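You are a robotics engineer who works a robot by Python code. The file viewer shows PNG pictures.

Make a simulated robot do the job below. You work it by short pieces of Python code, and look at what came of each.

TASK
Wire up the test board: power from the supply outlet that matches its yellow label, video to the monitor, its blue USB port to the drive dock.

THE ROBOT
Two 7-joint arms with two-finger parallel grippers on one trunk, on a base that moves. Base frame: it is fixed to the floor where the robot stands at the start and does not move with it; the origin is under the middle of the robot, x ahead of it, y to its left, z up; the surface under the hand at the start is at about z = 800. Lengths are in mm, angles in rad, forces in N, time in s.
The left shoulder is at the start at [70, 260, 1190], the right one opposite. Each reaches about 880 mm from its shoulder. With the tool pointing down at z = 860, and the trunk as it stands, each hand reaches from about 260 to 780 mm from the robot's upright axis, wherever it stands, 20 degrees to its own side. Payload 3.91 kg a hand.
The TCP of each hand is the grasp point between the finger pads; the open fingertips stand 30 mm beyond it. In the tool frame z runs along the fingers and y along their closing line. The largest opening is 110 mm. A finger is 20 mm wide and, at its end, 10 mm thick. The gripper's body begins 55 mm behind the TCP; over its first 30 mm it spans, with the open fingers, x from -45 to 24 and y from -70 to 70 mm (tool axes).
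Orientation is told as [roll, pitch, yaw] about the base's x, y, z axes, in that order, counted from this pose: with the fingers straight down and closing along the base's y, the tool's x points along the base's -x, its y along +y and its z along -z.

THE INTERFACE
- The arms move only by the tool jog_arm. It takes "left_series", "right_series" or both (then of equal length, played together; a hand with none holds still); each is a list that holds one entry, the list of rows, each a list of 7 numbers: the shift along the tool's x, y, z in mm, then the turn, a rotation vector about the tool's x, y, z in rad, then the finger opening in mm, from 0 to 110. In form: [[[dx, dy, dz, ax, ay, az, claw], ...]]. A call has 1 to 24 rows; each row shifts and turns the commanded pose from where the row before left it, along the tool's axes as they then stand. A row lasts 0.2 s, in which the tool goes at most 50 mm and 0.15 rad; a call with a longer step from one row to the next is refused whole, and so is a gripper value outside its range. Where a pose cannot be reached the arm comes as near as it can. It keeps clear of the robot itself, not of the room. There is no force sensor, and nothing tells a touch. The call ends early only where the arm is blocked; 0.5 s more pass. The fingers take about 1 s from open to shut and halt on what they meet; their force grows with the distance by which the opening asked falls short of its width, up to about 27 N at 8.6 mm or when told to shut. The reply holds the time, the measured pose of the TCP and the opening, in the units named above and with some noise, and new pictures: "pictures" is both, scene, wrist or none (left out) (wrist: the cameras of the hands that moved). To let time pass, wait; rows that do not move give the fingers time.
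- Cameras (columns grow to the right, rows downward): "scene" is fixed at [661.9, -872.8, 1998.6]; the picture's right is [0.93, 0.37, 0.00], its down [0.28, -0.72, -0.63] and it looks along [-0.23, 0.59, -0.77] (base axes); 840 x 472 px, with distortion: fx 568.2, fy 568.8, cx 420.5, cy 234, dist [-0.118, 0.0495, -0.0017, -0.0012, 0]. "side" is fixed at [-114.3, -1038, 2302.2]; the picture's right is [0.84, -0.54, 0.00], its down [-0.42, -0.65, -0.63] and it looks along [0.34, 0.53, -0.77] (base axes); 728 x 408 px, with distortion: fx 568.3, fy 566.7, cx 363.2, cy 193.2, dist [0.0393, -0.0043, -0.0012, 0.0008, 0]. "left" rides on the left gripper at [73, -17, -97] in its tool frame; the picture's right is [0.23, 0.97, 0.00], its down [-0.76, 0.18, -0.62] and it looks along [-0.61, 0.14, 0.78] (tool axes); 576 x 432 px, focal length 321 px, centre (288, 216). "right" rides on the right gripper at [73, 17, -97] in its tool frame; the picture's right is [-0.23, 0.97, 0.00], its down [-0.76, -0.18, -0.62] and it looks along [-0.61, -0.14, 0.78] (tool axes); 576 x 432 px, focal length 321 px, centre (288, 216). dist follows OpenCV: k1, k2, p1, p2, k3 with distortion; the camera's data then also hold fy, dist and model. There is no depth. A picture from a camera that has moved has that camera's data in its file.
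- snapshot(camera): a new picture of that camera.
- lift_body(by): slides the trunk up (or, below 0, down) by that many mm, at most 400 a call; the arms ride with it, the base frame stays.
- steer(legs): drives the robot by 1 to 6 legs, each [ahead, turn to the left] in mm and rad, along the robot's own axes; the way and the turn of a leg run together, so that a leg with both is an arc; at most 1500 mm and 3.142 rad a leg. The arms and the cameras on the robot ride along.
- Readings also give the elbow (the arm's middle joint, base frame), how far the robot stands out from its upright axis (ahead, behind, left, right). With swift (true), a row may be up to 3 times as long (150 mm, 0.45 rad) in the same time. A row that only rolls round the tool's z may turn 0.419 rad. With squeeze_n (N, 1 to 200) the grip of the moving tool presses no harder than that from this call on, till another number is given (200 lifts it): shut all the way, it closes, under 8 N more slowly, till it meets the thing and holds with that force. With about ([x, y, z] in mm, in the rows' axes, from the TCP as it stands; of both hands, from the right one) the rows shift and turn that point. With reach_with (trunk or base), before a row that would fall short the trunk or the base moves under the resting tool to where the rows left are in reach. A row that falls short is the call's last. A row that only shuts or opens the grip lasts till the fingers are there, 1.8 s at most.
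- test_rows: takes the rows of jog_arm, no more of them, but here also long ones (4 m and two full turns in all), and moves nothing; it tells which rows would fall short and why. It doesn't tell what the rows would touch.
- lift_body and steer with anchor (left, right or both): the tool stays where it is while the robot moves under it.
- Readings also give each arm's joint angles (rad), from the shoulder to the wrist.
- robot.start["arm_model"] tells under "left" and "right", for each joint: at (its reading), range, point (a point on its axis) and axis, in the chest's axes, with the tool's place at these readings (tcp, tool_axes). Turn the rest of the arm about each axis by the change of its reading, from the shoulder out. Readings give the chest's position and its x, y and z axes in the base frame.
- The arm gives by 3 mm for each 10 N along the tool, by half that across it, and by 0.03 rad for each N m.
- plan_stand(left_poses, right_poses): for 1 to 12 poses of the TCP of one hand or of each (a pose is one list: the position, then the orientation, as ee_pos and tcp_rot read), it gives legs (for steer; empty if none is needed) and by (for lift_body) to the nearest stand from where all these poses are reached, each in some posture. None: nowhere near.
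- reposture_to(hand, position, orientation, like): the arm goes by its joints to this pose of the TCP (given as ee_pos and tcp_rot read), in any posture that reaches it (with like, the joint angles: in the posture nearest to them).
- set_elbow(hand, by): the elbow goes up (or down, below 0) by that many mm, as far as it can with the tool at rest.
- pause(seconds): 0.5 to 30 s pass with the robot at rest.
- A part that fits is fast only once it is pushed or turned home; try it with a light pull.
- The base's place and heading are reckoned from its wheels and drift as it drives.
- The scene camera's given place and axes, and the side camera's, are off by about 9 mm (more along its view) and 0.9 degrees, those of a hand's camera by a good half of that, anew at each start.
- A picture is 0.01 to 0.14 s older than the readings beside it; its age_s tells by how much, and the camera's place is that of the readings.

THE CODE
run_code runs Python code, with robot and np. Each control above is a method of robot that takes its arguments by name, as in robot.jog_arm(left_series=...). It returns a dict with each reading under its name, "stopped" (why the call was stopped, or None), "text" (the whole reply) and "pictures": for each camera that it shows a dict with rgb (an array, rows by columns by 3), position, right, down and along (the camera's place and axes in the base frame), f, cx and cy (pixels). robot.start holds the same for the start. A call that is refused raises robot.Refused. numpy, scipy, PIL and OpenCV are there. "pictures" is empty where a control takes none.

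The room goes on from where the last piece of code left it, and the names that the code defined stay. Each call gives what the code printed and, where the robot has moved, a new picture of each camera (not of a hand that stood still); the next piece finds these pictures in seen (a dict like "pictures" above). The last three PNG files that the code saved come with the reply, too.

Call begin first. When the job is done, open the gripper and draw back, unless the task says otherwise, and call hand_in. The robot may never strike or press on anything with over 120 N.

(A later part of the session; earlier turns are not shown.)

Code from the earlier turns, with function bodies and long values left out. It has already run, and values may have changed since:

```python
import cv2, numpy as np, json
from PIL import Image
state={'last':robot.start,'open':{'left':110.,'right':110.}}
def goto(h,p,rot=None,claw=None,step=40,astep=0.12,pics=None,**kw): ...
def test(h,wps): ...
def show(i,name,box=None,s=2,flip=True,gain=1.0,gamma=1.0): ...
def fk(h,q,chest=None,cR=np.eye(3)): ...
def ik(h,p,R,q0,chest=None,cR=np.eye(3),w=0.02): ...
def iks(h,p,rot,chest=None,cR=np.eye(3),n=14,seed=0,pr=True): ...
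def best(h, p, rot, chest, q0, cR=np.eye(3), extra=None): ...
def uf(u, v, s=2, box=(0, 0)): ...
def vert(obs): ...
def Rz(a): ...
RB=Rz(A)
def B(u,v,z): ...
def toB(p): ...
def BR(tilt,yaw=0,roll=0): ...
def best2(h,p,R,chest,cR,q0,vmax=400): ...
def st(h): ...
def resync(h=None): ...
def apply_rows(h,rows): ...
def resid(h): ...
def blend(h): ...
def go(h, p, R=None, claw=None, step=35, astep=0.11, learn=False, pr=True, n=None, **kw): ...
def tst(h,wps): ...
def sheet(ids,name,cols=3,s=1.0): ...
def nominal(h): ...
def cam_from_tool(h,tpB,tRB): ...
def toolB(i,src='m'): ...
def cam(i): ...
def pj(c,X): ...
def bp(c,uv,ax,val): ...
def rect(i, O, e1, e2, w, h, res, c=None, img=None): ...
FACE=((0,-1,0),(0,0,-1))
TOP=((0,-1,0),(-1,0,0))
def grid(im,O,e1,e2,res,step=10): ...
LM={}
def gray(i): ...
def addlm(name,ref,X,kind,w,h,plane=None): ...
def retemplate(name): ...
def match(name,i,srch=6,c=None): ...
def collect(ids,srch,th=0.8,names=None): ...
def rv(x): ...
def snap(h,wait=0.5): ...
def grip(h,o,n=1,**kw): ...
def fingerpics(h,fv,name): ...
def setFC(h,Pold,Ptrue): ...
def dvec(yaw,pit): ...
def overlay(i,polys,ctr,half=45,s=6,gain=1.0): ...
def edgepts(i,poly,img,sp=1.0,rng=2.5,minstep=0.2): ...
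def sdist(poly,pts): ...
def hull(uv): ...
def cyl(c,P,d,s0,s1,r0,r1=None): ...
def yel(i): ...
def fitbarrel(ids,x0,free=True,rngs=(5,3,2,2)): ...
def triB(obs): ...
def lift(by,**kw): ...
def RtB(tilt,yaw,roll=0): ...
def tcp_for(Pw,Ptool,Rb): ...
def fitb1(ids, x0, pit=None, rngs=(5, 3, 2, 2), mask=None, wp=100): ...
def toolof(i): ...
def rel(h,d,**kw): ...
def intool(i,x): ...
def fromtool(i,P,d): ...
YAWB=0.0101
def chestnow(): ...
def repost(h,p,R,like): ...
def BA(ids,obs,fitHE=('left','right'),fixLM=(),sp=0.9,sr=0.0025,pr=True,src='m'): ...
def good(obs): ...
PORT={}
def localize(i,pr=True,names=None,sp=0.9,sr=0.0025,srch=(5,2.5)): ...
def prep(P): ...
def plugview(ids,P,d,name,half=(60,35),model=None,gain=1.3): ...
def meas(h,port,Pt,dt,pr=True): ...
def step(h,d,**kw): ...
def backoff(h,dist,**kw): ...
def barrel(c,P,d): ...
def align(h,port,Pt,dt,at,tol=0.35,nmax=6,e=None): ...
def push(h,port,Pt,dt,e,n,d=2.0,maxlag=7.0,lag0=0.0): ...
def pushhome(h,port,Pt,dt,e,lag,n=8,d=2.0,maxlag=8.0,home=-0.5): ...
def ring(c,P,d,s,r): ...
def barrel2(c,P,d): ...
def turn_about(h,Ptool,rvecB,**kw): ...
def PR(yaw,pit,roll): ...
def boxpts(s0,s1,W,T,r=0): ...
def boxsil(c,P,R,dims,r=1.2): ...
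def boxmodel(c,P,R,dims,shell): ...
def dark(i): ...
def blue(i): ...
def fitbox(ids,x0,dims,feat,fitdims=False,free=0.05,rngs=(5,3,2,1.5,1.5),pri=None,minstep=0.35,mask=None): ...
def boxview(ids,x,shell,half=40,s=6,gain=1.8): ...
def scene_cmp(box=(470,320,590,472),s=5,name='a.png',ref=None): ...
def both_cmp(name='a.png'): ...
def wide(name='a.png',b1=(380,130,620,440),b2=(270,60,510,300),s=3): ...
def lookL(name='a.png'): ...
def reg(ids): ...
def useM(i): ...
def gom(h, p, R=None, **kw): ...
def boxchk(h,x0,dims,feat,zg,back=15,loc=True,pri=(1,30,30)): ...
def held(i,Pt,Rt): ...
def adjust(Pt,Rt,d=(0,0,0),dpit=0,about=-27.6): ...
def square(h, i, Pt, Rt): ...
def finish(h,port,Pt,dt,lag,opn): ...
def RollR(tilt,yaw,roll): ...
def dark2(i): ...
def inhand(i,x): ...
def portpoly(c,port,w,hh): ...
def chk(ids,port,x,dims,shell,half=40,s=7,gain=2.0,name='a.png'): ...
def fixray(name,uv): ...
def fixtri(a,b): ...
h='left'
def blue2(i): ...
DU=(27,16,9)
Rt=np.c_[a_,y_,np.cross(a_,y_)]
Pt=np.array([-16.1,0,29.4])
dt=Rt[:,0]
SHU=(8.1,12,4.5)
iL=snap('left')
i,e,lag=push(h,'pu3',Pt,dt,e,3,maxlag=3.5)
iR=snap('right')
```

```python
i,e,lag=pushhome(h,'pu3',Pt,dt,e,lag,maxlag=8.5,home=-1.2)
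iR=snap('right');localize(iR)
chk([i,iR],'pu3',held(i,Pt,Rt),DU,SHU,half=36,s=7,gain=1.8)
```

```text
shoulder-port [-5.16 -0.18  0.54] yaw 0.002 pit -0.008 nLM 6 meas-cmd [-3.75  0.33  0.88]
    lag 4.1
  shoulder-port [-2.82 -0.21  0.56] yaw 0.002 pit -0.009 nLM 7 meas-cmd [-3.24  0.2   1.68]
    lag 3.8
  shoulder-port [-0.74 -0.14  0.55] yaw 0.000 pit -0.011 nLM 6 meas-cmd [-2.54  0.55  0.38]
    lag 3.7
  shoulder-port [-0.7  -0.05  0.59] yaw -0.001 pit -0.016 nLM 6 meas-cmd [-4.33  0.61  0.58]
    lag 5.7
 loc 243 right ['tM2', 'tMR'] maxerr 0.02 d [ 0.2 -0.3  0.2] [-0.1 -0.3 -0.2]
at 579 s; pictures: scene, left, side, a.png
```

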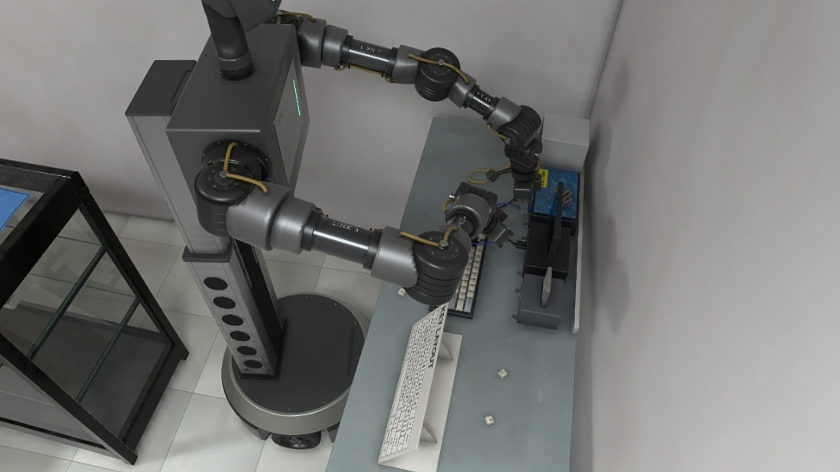

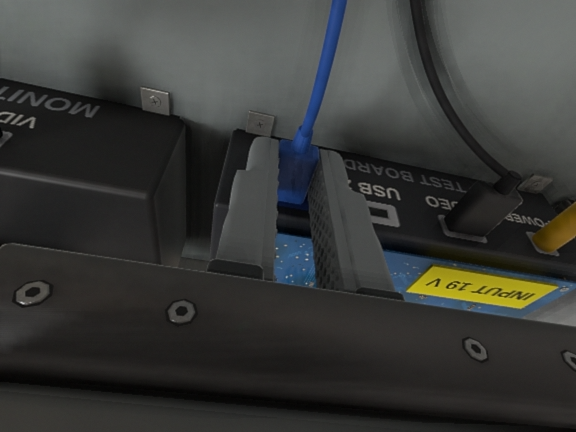

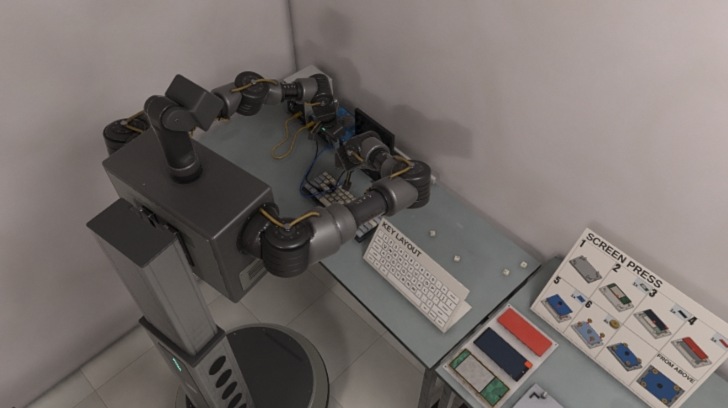

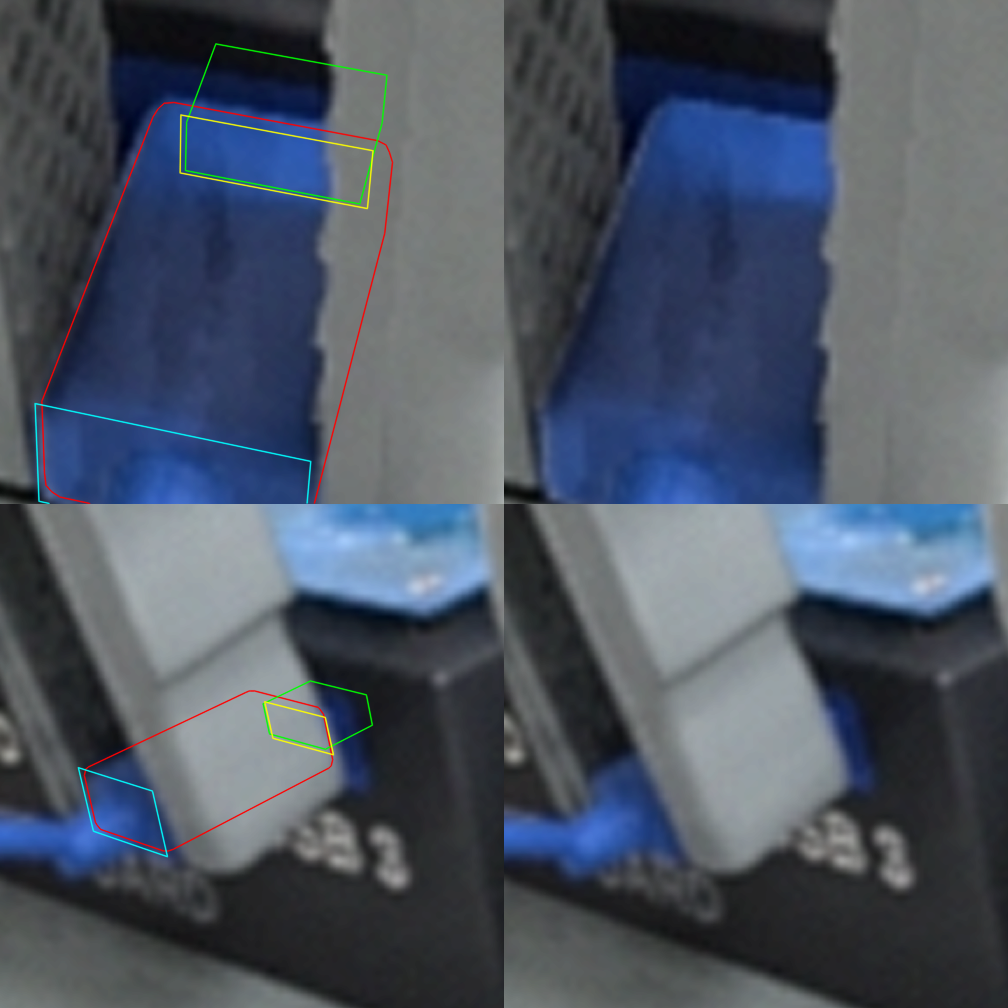

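```python
i,e,lag=push(h,'pu3',Pt,dt,e,1,d=1.5,lag0=lag)
if e[0]>-1.0:
    ok=finish(h,'pu3',Pt,dt,lag,25);print(ok)
iL=snap('left');localize(iL);iR=snap('right');localize(iR)
chk([iL,iR],'pu3',np.r_[PORT['pu3'],YAWB,0,0],DU,SHU,half=50,s=5,gain=1.6)
x,e_,n=fitbox([iL,iR],np.r_[PORT['pu3'],YAWB,0,0],(27.2,16.4,9.3),blue,pri=(3,3,10),rngs=(2,1.5,1.5));print(prep(x[:3]-PORT['pu3']),np.round(x[3:6],3).tolist(),n)
```

```text
shoulder-port [-0.76 -0.11  0.58] yaw -0.000 pit -0.017 nLM 6 meas-cmd [-5.74  0.48  0.68]
    lag 7.3
  shoulder-port [-0.78 -0.05  0.49] yaw -0.002 pit -0.001 nLM 6 meas-cmd [1.41 0.6  0.18]
  shoulder-port [-0.77 -0.06  0.5 ] yaw -0.002 pit -0.001 nLM 6 meas-cmd [3.13 0.72 0.18]
  shoulder-port [-0.79 -0.08  0.49] yaw -0.001 pit -0.001 nLM 6 meas-cmd [0.82 0.61 0.18]
left opening 24.7
left cmd [583.3 130.4 904.9] res [ 1. -1.  1.] mrad [-4.9 -2.   1.1] open 24.7 elb [ 322.3  211.9 1235.4] q [1.47, 0.1, -1.89, 0.82, -1.1, 0.05, 2.16] cz 1283.0
True
 loc 248 left ['tBO', 'lL', 'lR', 'tM1', 'tEO', 'tMO'] maxerr 0.05 d [-0.6  0.1 -0.1] [-0.1  0.7 -0.5]
 loc 249 right ['tM2', 'tMR'] maxerr 0.06 d [ 0.6 -0.   0.4] [ 0.1 -0.7 -0.3]
[-0.4 -0.2  0.4] [0.004, 0.023, -0.003] [98, 64]
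at 586 s; pictures: scene, left, side, a.png
```

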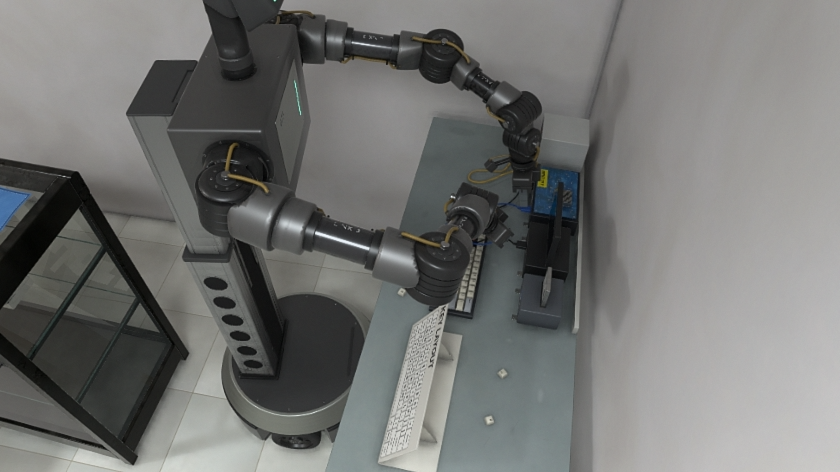

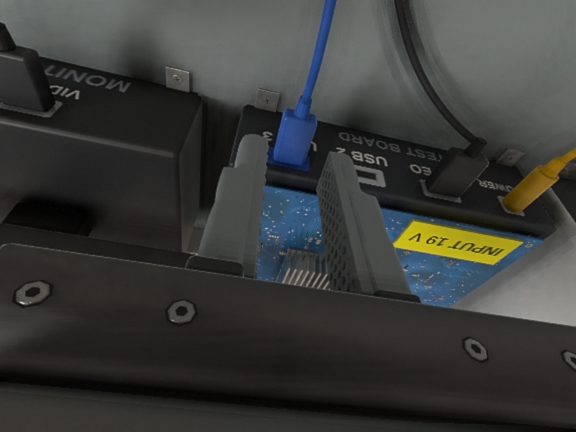

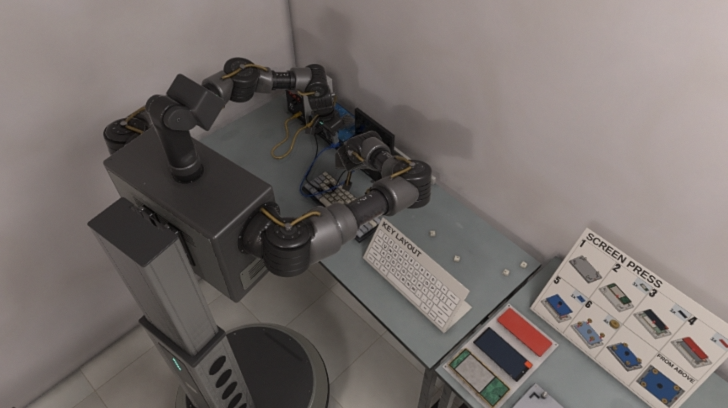

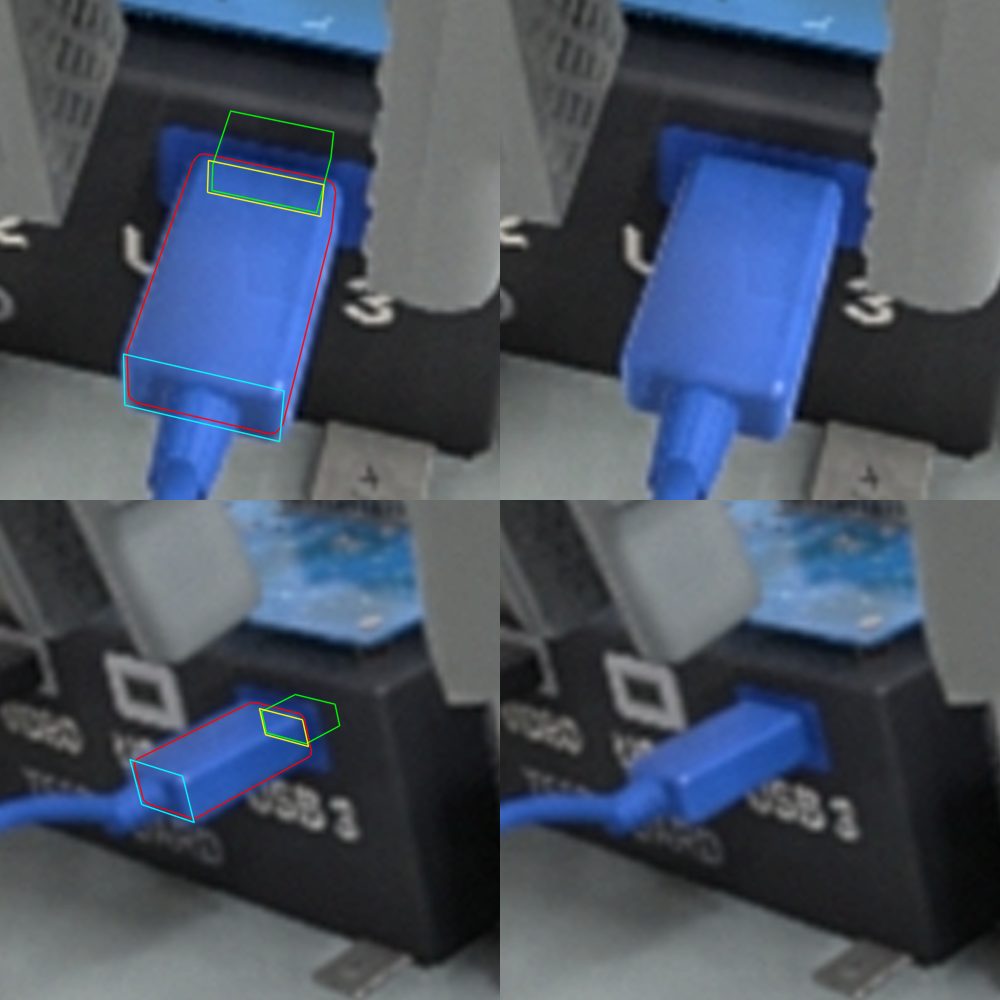

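```python
rel('left',[-30,10,60],claw=100)
tst('left',[((520,150,980),BR(.6,-1.3))])
gom('left',(520,150,980),BR(.6,-1.3))
iL=snap('left');localize(iL,srch=(6,2.5));show(iL,'a.png',s=2)
qR=np.array(state['last']['right_joint angles'])
for yw in (0,.3,.6):
    for tl in (.1,.3):
        for rl in (-.65,-.5,-.35,.7):
            R=RollR(tl,yw,rl);p=tcp_for((561,-150,821),[0,0,25],R);o=best2('right',B(*p),R,*chestnow(),qR)
            print(yw,tl,rl,o[0],'%.3f %.2f'%o[1:3],o[3],o[4])
print(RB.T@RollR(.1,0,.7)[:,2])
```

```text
left cmd [553.3 140.4 964.9] res [-0.6  1.1  1.5] mrad [-4.9 -2.   1.1] open 100.3 elb [ 309.8  267.2 1278.4] q [1.58, 0.25, -1.83, 1.16, -1.2, -0.01, 2.31] cz 1282.6
test: every row is in reach
left cmd [521.7 147.8 980. ] res [ 0.3  0.6 -1.9] mrad [-4.8 -1.3  2.1] open 100.3 elb [ 257.7  361.4 1271.9] q [1.57, 0.53, -1.9, 1.32, -0.75, 0.45, 1.0] cz 1283.3
no landmarks
0 0.1 -0.65 [ 1.3 -0.4 -2.6  0.4 -1.4  0.3  2.7] 14.326 0.00 2 [ 341.1 -154.7 1165.8]
0 0.1 -0.5 [ 1.3 -0.4 -2.6  0.3 -1.3  0.4  2.6] 4.361 0.00 3 [ 341.6 -157.1 1162.4]
0 0.1 -0.35 [ 1.3 -0.2 -2.1  0.6 -1.4  0.   2.6] 0.027 0.11 5 [ 381.2 -205.1 1185.9]
0 0.1 0.7 [ 1.1  0.6 -1.5  1.3 -0.6  0.1  2.4] 0.000 0.61 7 [ 382.5 -498.4 1127.7]
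0 0.3 -0.65 [ 1.1 -0.3 -1.2  0.2 -1.3 -1.3  2.1] 0.056 0.11 2 [ 348.4 -182.9 1136.9]
0 0.3 -0.5 [ 1.3 -0.2 -2.1  0.6 -1.4 -0.3  2.7] 0.005 0.05 5 [ 371.6 -194.5 1174.6]
0 0.3 -0.35 [ 1.3 -0.1 -2.   0.9 -1.4 -0.3  2.8] 0.006 0.11 5 [ 401.9 -249.3 1188.4]
0 0.3 0.7 [ 1.   0.6 -1.5  1.5 -0.5 -0.2  2.4] 0.000 0.61 7 [ 362.9 -521.8 1109. ]
0.3 0.1 -0.65 [ 1.2 -0.4 -2.3  0.3 -1.4 -0.1  2.3] 2.199 0.00 2 [ 332.1 -151.  1152.4]
0.3 0.1 -0.5 [ 1.3 -0.2 -2.2  0.7 -1.4 -0.1  2.5] 0.008 0.10 5 [ 376.1 -196.  1186. ]
0.3 0.1 -0.35 [ 1.4 -0.1 -2.2  0.9 -1.2 -0.   2.6] 0.004 0.23 5 [ 403.6 -238.9 1212.1]
0.3 0.1 0.7 [ 1.2  0.5 -1.7  1.1 -0.7  0.4  2.2] 0.000 0.79 5 [ 406.5 -458.  1156.5]
0.3 0.3 -0.65 [ 1.3 -0.2 -2.2  0.8 -1.4 -0.4  2.6] 0.006 0.04 5 [ 374.3 -199.6 1173.9]
0.3 0.3 -0.5 [ 1.4 -0.1 -2.2  1.  -1.3 -0.4  2.7] 0.005 0.15 5 [ 399.3 -236.8 1197.2]
0.3 0.3 -0.35 [ 1.4 -0.  -2.1  1.2 -1.2 -0.4  2.7] 0.004 0.27 5 [ 416.5 -276.4 1212.3]
0.3 0.3 0.7 [ 1.1  0.6 -1.7  1.3 -0.5  0.1  2.2] 0.000 0.76 7 [ 388.2 -501.6 1143.1]
0.6 0.1 -0.65 [ 1.3 -0.2 -2.2  0.9 -1.4 -0.3  2.4] 0.006 0.09 5 [ 380.6 -204.8 1184.4]
0.6 0.1 -0.5 [ 1.4 -0.1 -2.2  1.  -1.3 -0.2  2.4] 0.004 0.20 5 [ 401.2 -235.2 1208. ]
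0.6 0.1 -0.35 [ 1.5 -0.  -2.2  1.1 -1.2 -0.2  2.4] 0.002 0.31 5 [ 415.8 -268.  1222.5]
0.6 0.1 0.7 [ 1.3  0.3 -1.9  0.7 -0.8  0.8  1.8] 0.000 0.65 5 [ 418.6 -383.5 1165.6]
0.6 0.3 -0.65 [ 1.4 -0.1 -2.2  1.2 -1.3 -0.6  2.5] 0.004 0.16 5 [ 400.1 -240.9 1193.7]
0.6 0.3 -0.5 [ 1.4 -0.  -2.2  1.3 -1.2 -0.5  2.5] 0.002 0.28 5 [ 415.7 -274.1 1211.9]
0.6 0.3 -0.35 [ 1.4  0.1 -2.1  1.4 -1.1 -0.5  2.4] 0.001 0.40 5 [ 426.2 -311.4 1221. ]
0.6 0.3 0.7 [ 1.2  0.5 -1.8  1.1 -0.6  0.5  2. ] 0.000 0.79 3 [ 405.6 -460.2 1155.5]
[ 0.1  0.6 -0.8]
at 591 s; pictures: scene, left, side, a.png
```

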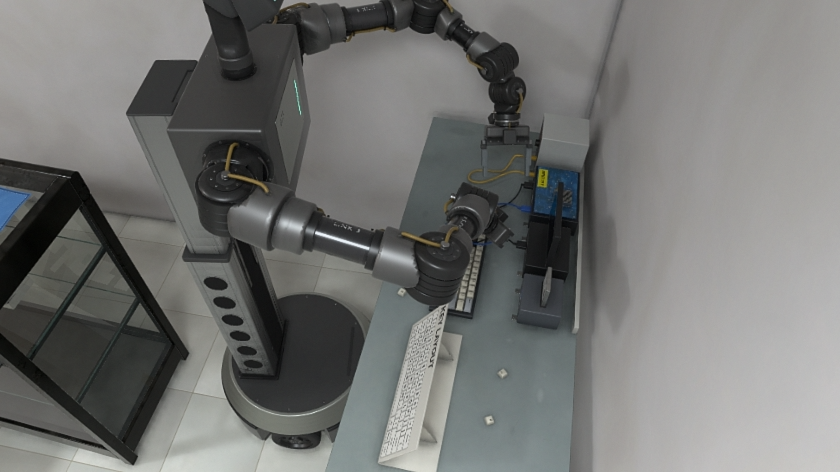

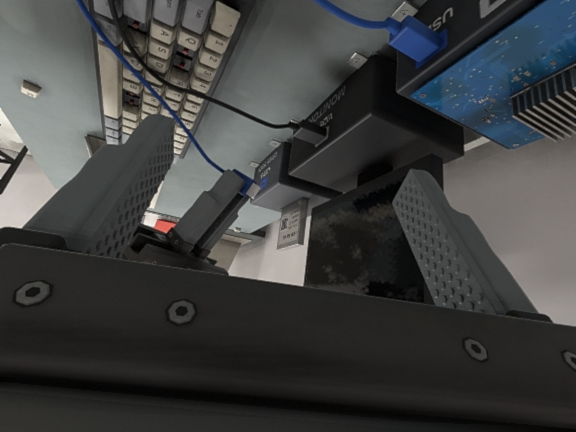

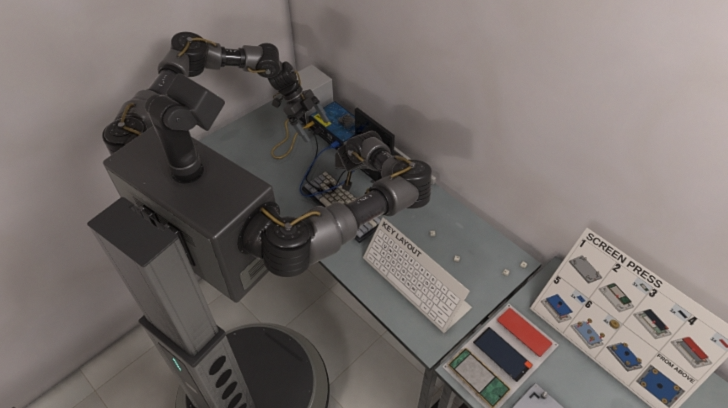

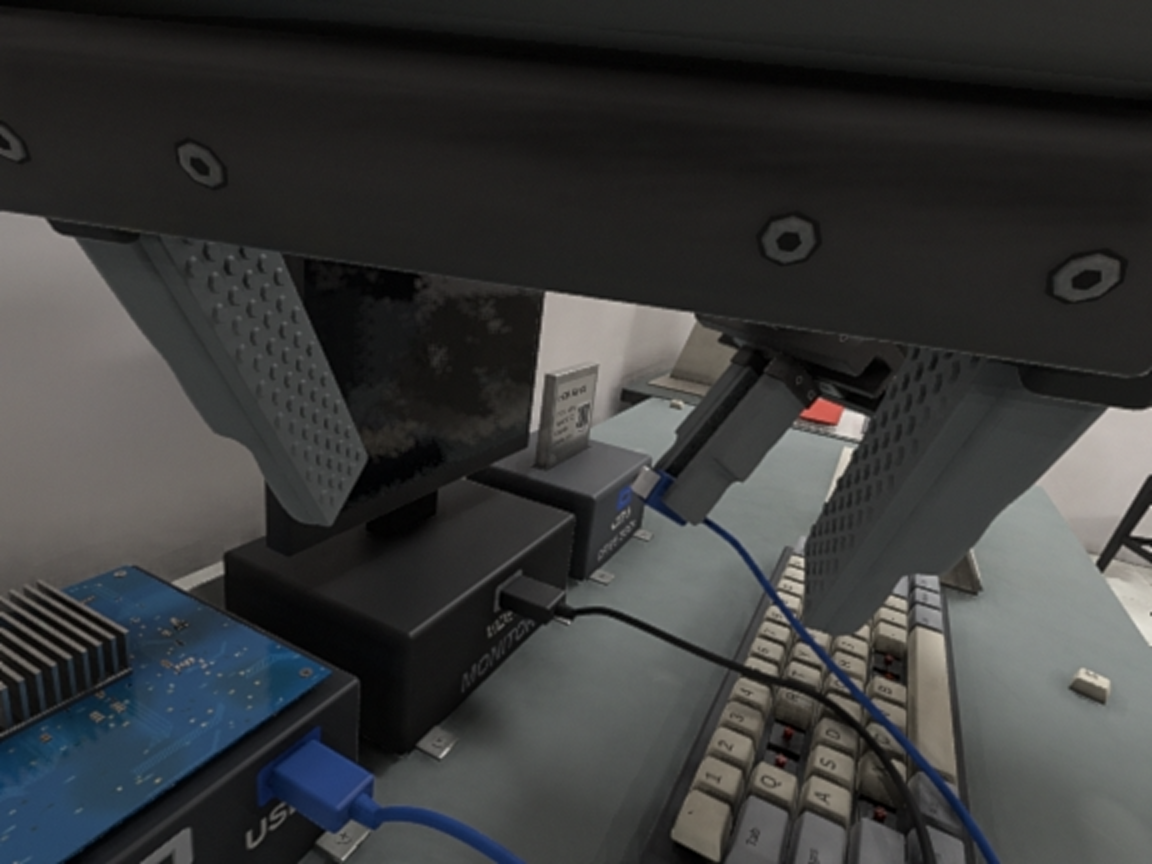

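```python
h='right'
Rl=RollR(.2,.3,-.55);Gp=np.array([566,-152,821.])
P=tcp_for(Gp,[0,0,25],Rl);print(P)
ok=tst(h,[((535,-140,925),BR(.3,.5)),(P+[0,0,60],Rl),(P,Rl)])
print(best2('right',B(*P),Rl,*chestnow(),qR))
def bodypts(P,R):
    Rb=RB.T@R;return np.array([P+Rb@[x,y,z] for x in(-45,24) for y in(-70,70) for z in(-55,-85)]+[P+Rb@[73,17,-97]])
print(bodypts(P,Rl))
if ok:
    gom(h,(535,-140,925),BR(.3,.5),step=10,astep=.05);gom(h,P+[0,0,55],Rl,step=8,astep=.05)
    gom('left',(535,110,950),BR(.6,-1.35))
    iL=snap('left');localize(iL,srch=(6,2.5));show(iL,'a.png',s=2)
```

```text
[ 557.5 -141.2  841.9]
test: every row is in reach
(array([ 1.4, -0.2, -2.2,  0.8, -1.4, -0.2,  2.6]), np.float64(0.005656313304470371), np.float64(0.11008178482884245), 5, array([ 381.9, -205.7, 1187.3]))
[[ 597.1 -157.1  932.1]
 [ 586.9 -144.1  957.1]
 [ 561.8  -43.   858.9]
 [ 551.6  -30.1  883.9]
 [ 534.6 -183.9  920.4]
 [ 524.4 -171.   945.4]
 [ 499.3  -69.9  847.2]
 [ 489.1  -56.9  872.3]
 [ 454.  -114.   901.7]]
right cmd [ 535.5 -142.3  925. ] res [ 1.5 -0.   2.2] mrad [ 0.1 -2.2  5.8] open 9.2 elb [ 429.5 -403.7 1235.2] q [1.44, 0.35, -1.73, 1.57, -1.18, -0.36, 2.44] cz 1287.0
right cmd [ 557.9 -143.6  896.9] res [1.7 2.6 1.8] mrad [ 1.4 -5.7  4.4] open 9.2 elb [ 397.9 -217.6 1236.5] q [1.47, -0.17, -2.15, 0.98, -1.43, -0.21, 2.65] cz 1290.1
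left cmd [536.5 107.7 950. ] res [ 3.6  1.4 -0.4] mrad [-1.7  3.   0.8] open 100.3 elb [ 285.2  321.3 1251.8] q [1.51, 0.4, -1.92, 1.17, -0.72, 0.48, 0.95] cz 1290.1
no landmarks
at 598 s; pictures: scene, right, left, side, a.png
```

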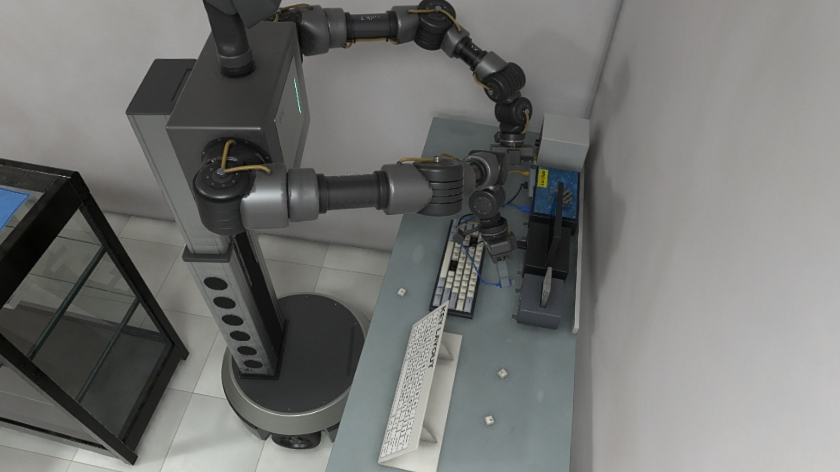

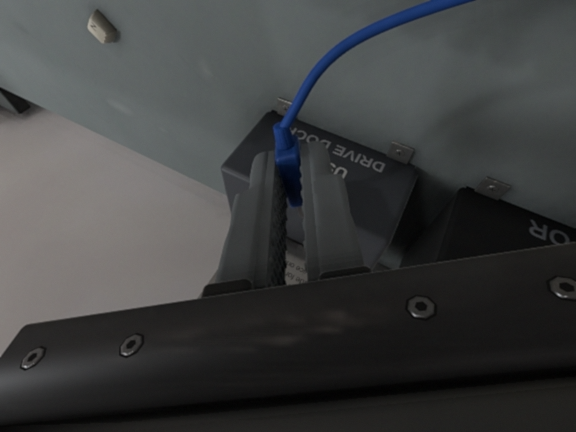

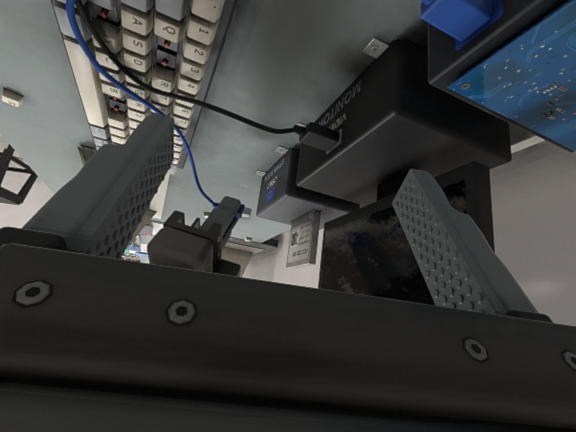

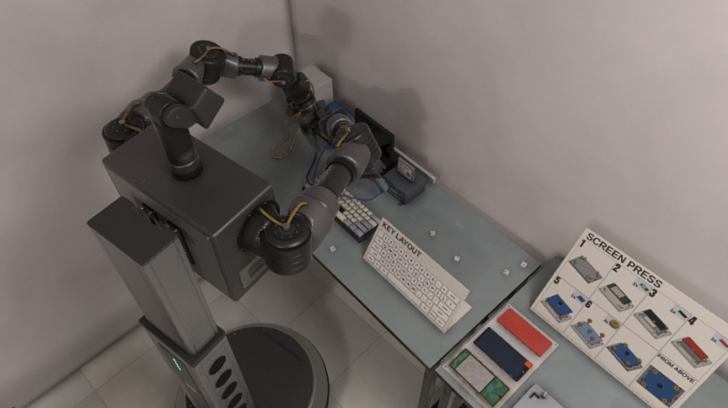

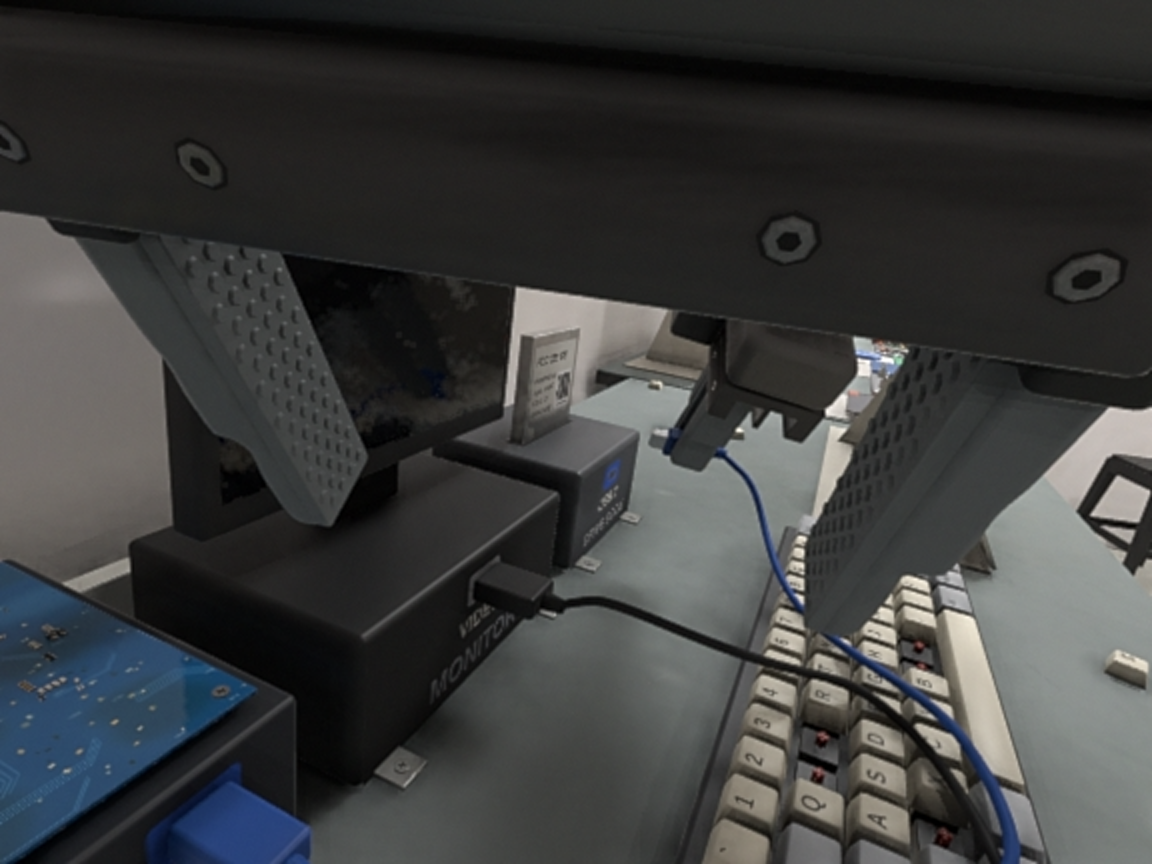

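```python
rel(h,[2,-3,-32],step=6)
iL=snap('left');show(iL,'a.png',box=(240,150,480,380),s=4,gain=1.3)
rel(h,[0,0,-16],step=4)
iL=snap('left');show(iL,'b.png',box=(240,150,480,380),s=4,gain=1.3)
iR=snap('right');tp,tR=toolof(iR);print(tp+tR@[0,0,25])
```

```text
right cmd [ 559.9 -146.6  864.9] res [ 0.   0.2 -0.3] mrad [ 4.  -6.8  4.7] open 9.2 elb [ 392.2 -218.9 1206.2] q [1.4, -0.18, -2.19, 0.89, -1.38, -0.23, 2.6] cz 1290.1
right cmd [ 559.9 -146.6  848.9] res [1.2 1.  1.3] mrad [ 4.8 -8.6  4.7] open 9.2 elb [ 385.3 -211.4 1197.5] q [1.36, -0.2, -2.2, 0.82, -1.35, -0.23, 2.57] cz 1290.1
[ 569.5 -154.2  829.3]
at 602 s; pictures: scene, right, side, a.png, b.png
```

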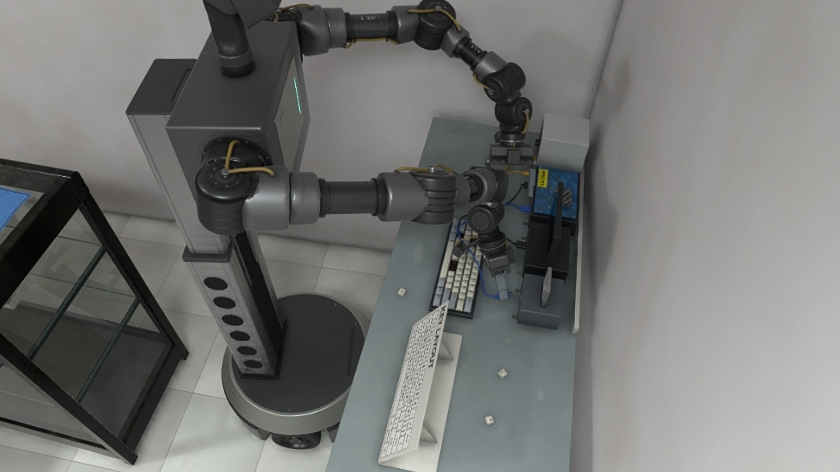

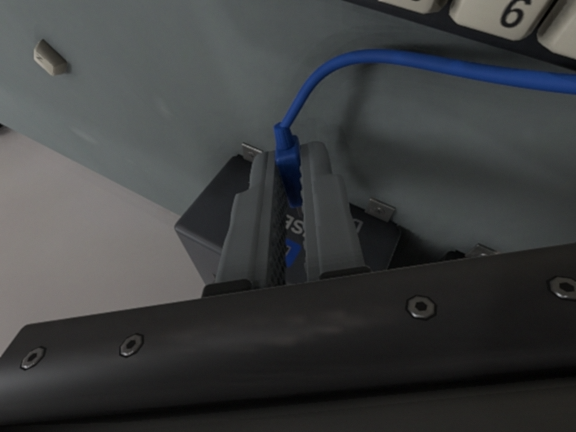

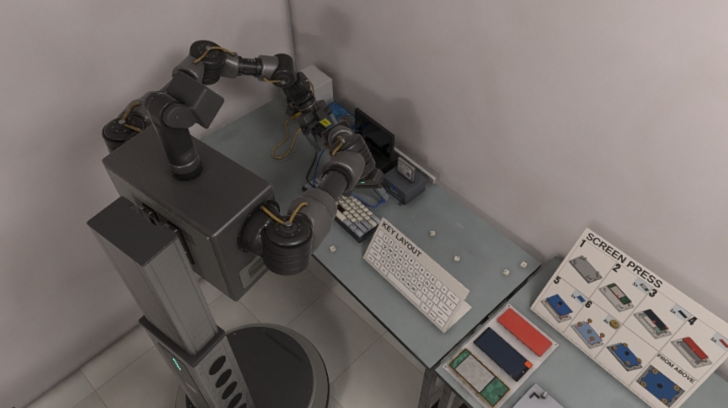

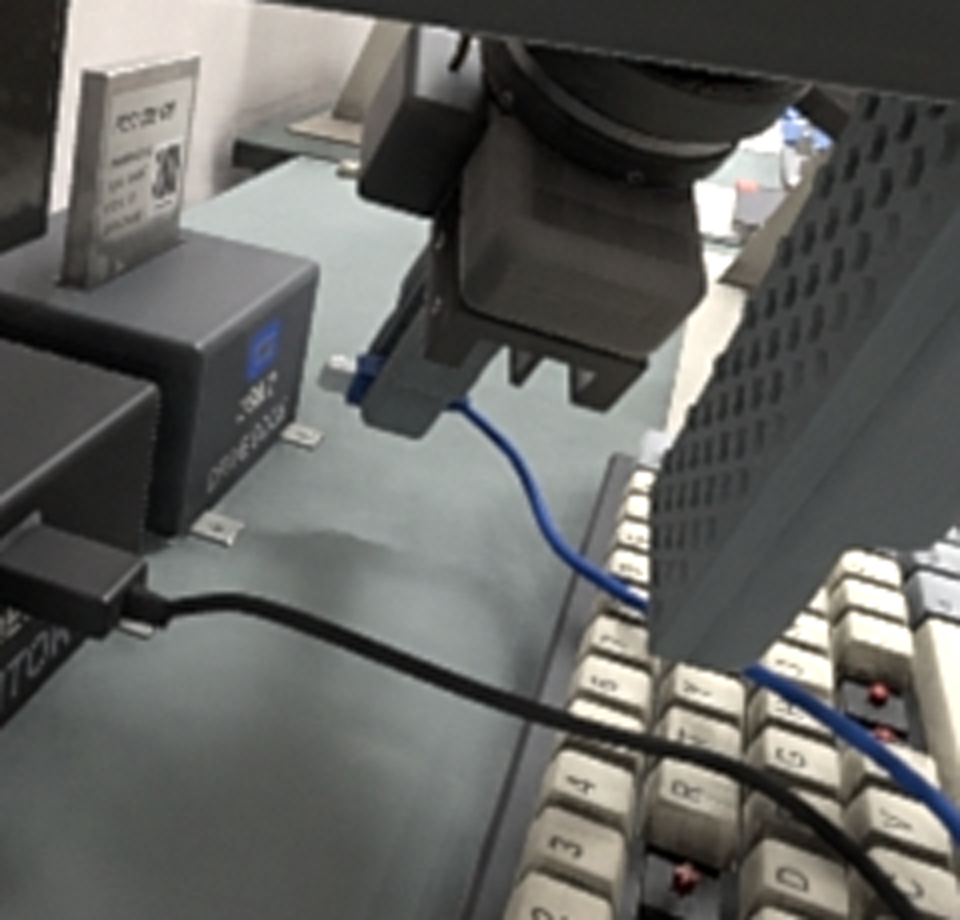

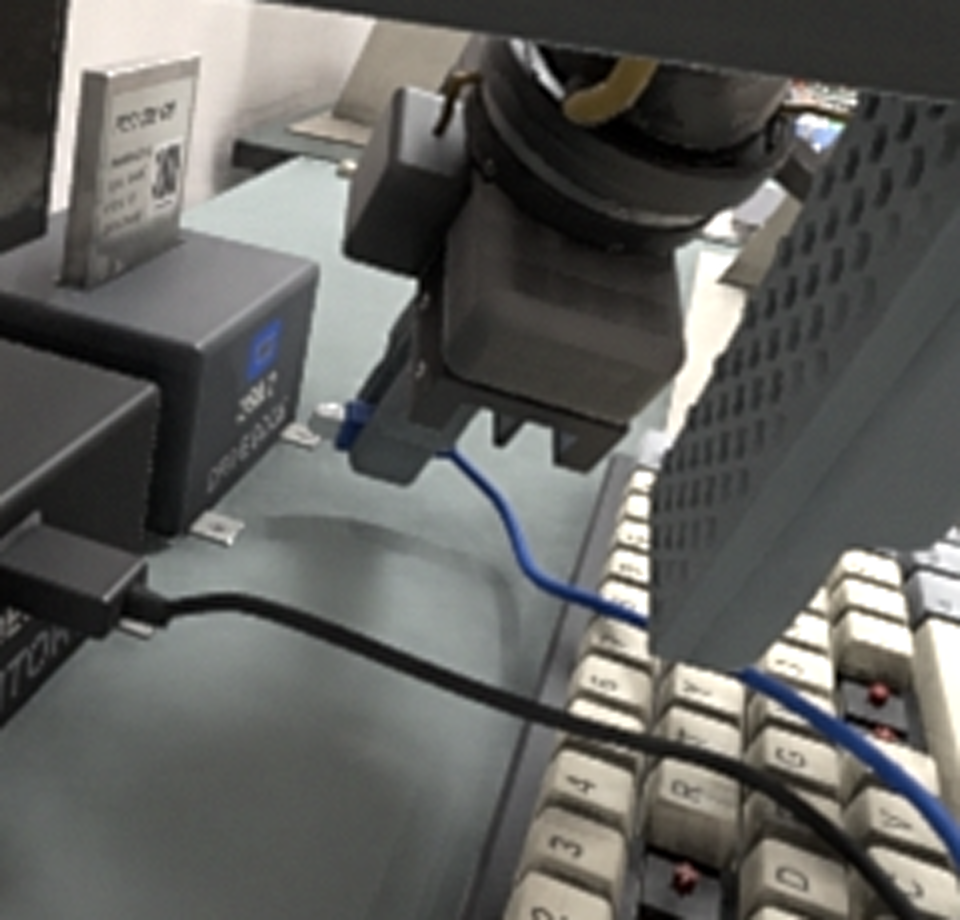

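```python
rel(h,[0,0,-10],step=3)
iL=snap('left');show(iL,'a.png',box=(240,150,480,380),s=3,gain=1.3)
grip(h,21)
iR=snap('right');show(iR,'b.png',box=(130,140,480,420),s=2.5,gain=1.3)
backoff(h,30)
iR=snap('right');show(iR,'c.png',box=(130,140,480,420),s=2.5,gain=1.3)
```

```text
right cmd [ 559.9 -146.6  838.9] res [0.5 1.6 0.4] mrad [ 4.8 -8.6  4.7] open 9.2 elb [ 381.5 -209.3 1190. ] q [1.34, -0.21, -2.21, 0.78, -1.33, -0.23, 2.56] cz 1290.1
right opening 20.7
right cmd [ 549.8 -133.7  864. ] res [-0.2  2.6  1.3] mrad [3.6 1.7 5.2] open 20.7 elb [ 385.4 -206.2 1209.9] q [1.39, -0.21, -2.16, 0.86, -1.41, -0.24, 2.61] cz 1290.1
at 607 s; pictures: scene, right, side, a.png, b.png, c.png
```

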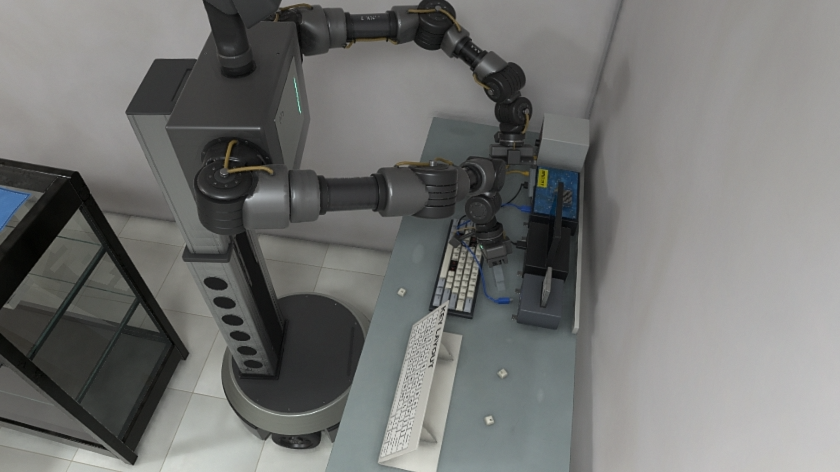

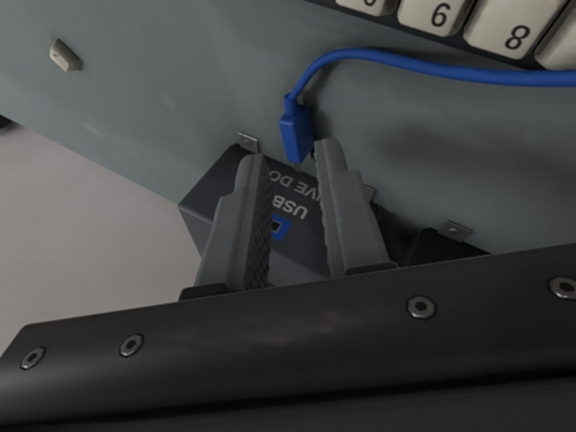

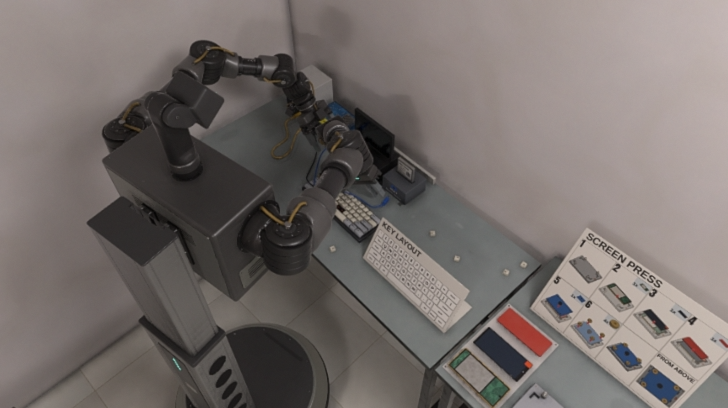

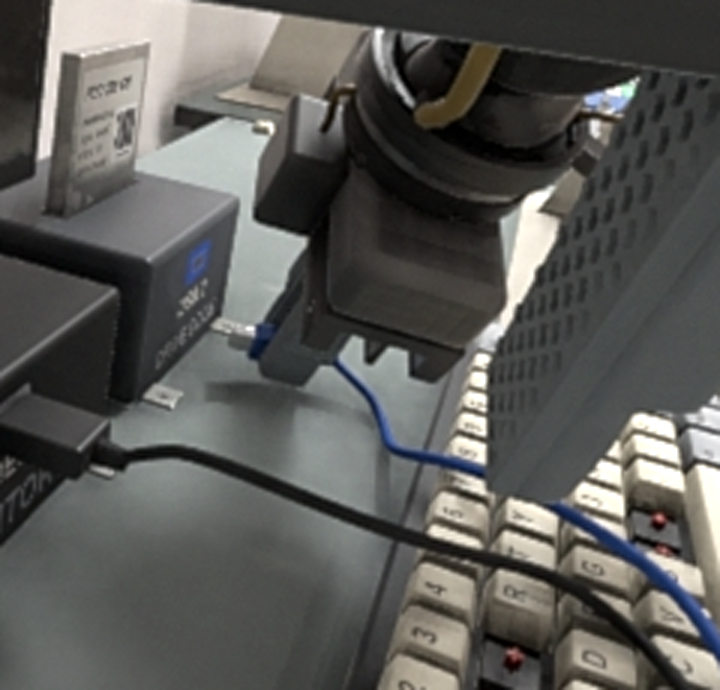

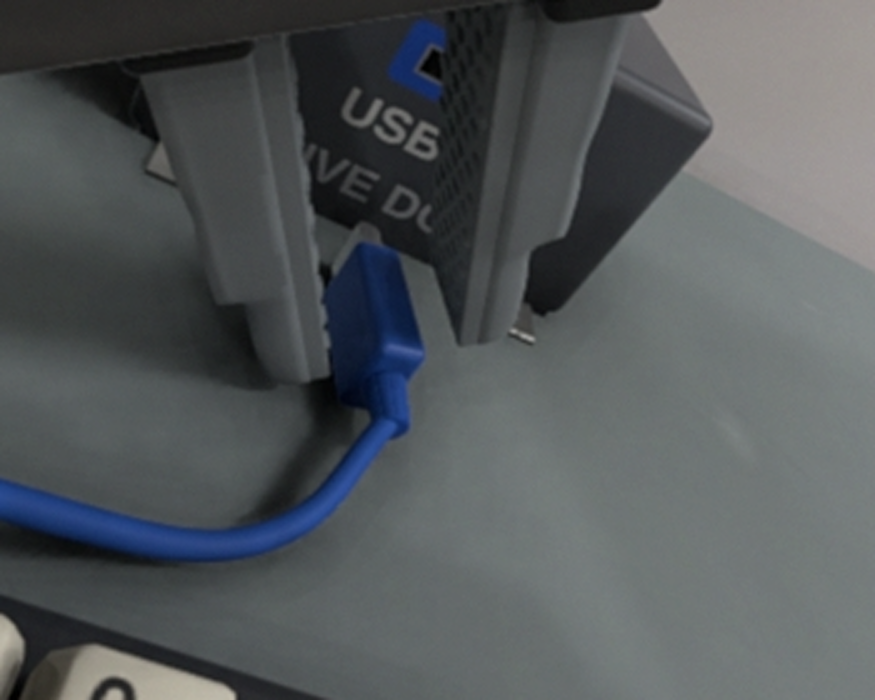

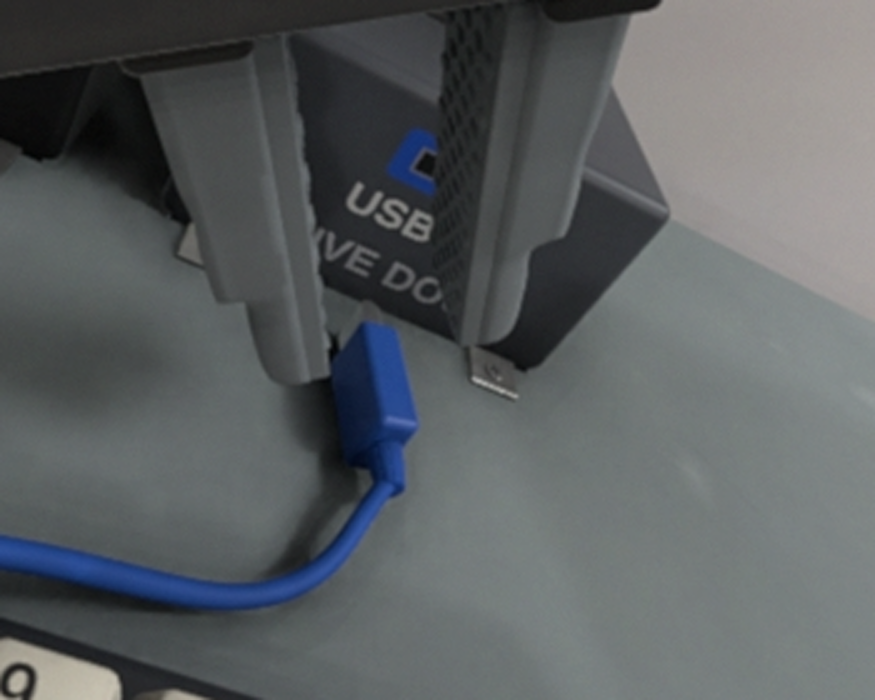

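```python
gom(h,(545,-140,895),RollR(.2,.3,-.25),claw=60,step=10,astep=.06);i1=snap(h);localize(i1,srch=(6,2.5))
gom(h,(540,-165,885),BR(.15,.3),step=10,astep=.06);i2=snap(h);localize(i2,srch=(6,2.5))
gom(h,(545,-185,885),RollR(.15,.3,.15),step=10,astep=.06);i3=snap(h);localize(i3,srch=(6,2.5))
ims=[]
for i in (i1,i2,i3):
    O=[560,-155,808];im=rect(i,O,*TOP,110,110,0.22);ims.append(grid(np.clip(im*1.4,0,255).astype(np.uint8),O,*TOP,0.22))
Image.fromarray(np.hstack(ims)).save('a.png');sheet([i1,i2,i3],'b.png')
```

```text
right cmd [ 545.5 -142.3  895. ] res [ 0.   0.4 -0.5] mrad [-2.7 -4.5  5.2] open 59.9 elb [ 426.5 -302.1 1249. ] q [1.49, 0.06, -2.0, 1.26, -1.27, -0.24, 2.68] cz 1293.1
 loc 258 right ['tM2', 'pd', 'tD', 'tD1', 'tD2', 'tMR'] maxerr 0.10 d [ 1.2  0.5 -0.1] [ 0.6 -1.1  0.1]
right cmd [ 540.4 -167.3  885. ] res [0.2 1.4 0.8] mrad [ 4.6 -4.9  6.5] open 59.9 elb [ 436.1 -383.7 1239.5] q [1.46, 0.29, -1.91, 1.39, -1.1, -0.17, 2.57] cz 1293.1
 loc 259 right ['tM2', 'pd', 'tD', 'tD1', 'tD2', 'tMR'] maxerr 0.20 d [ 2.  -0.6  0.2] [-0.2 -2.  -0.2]
right cmd [ 545.3 -187.3  885. ] res [0.9 1.7 0.7] mrad [ 3.9 -1.7  7.2] open 59.9 elb [ 428.1 -436.6 1230.3] q [1.43, 0.42, -1.86, 1.44, -0.99, -0.11, 2.47] cz 1293.1
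 loc 260 right ['tM2', 'pd', 'tD', 'tD1', 'tD2', 'tMR'] maxerr 0.17 d [ 0.4 -0.4  0.1] [-0.6 -1.5  0.1]
at 612 s; pictures: scene, right, side, a.png, b.png
```

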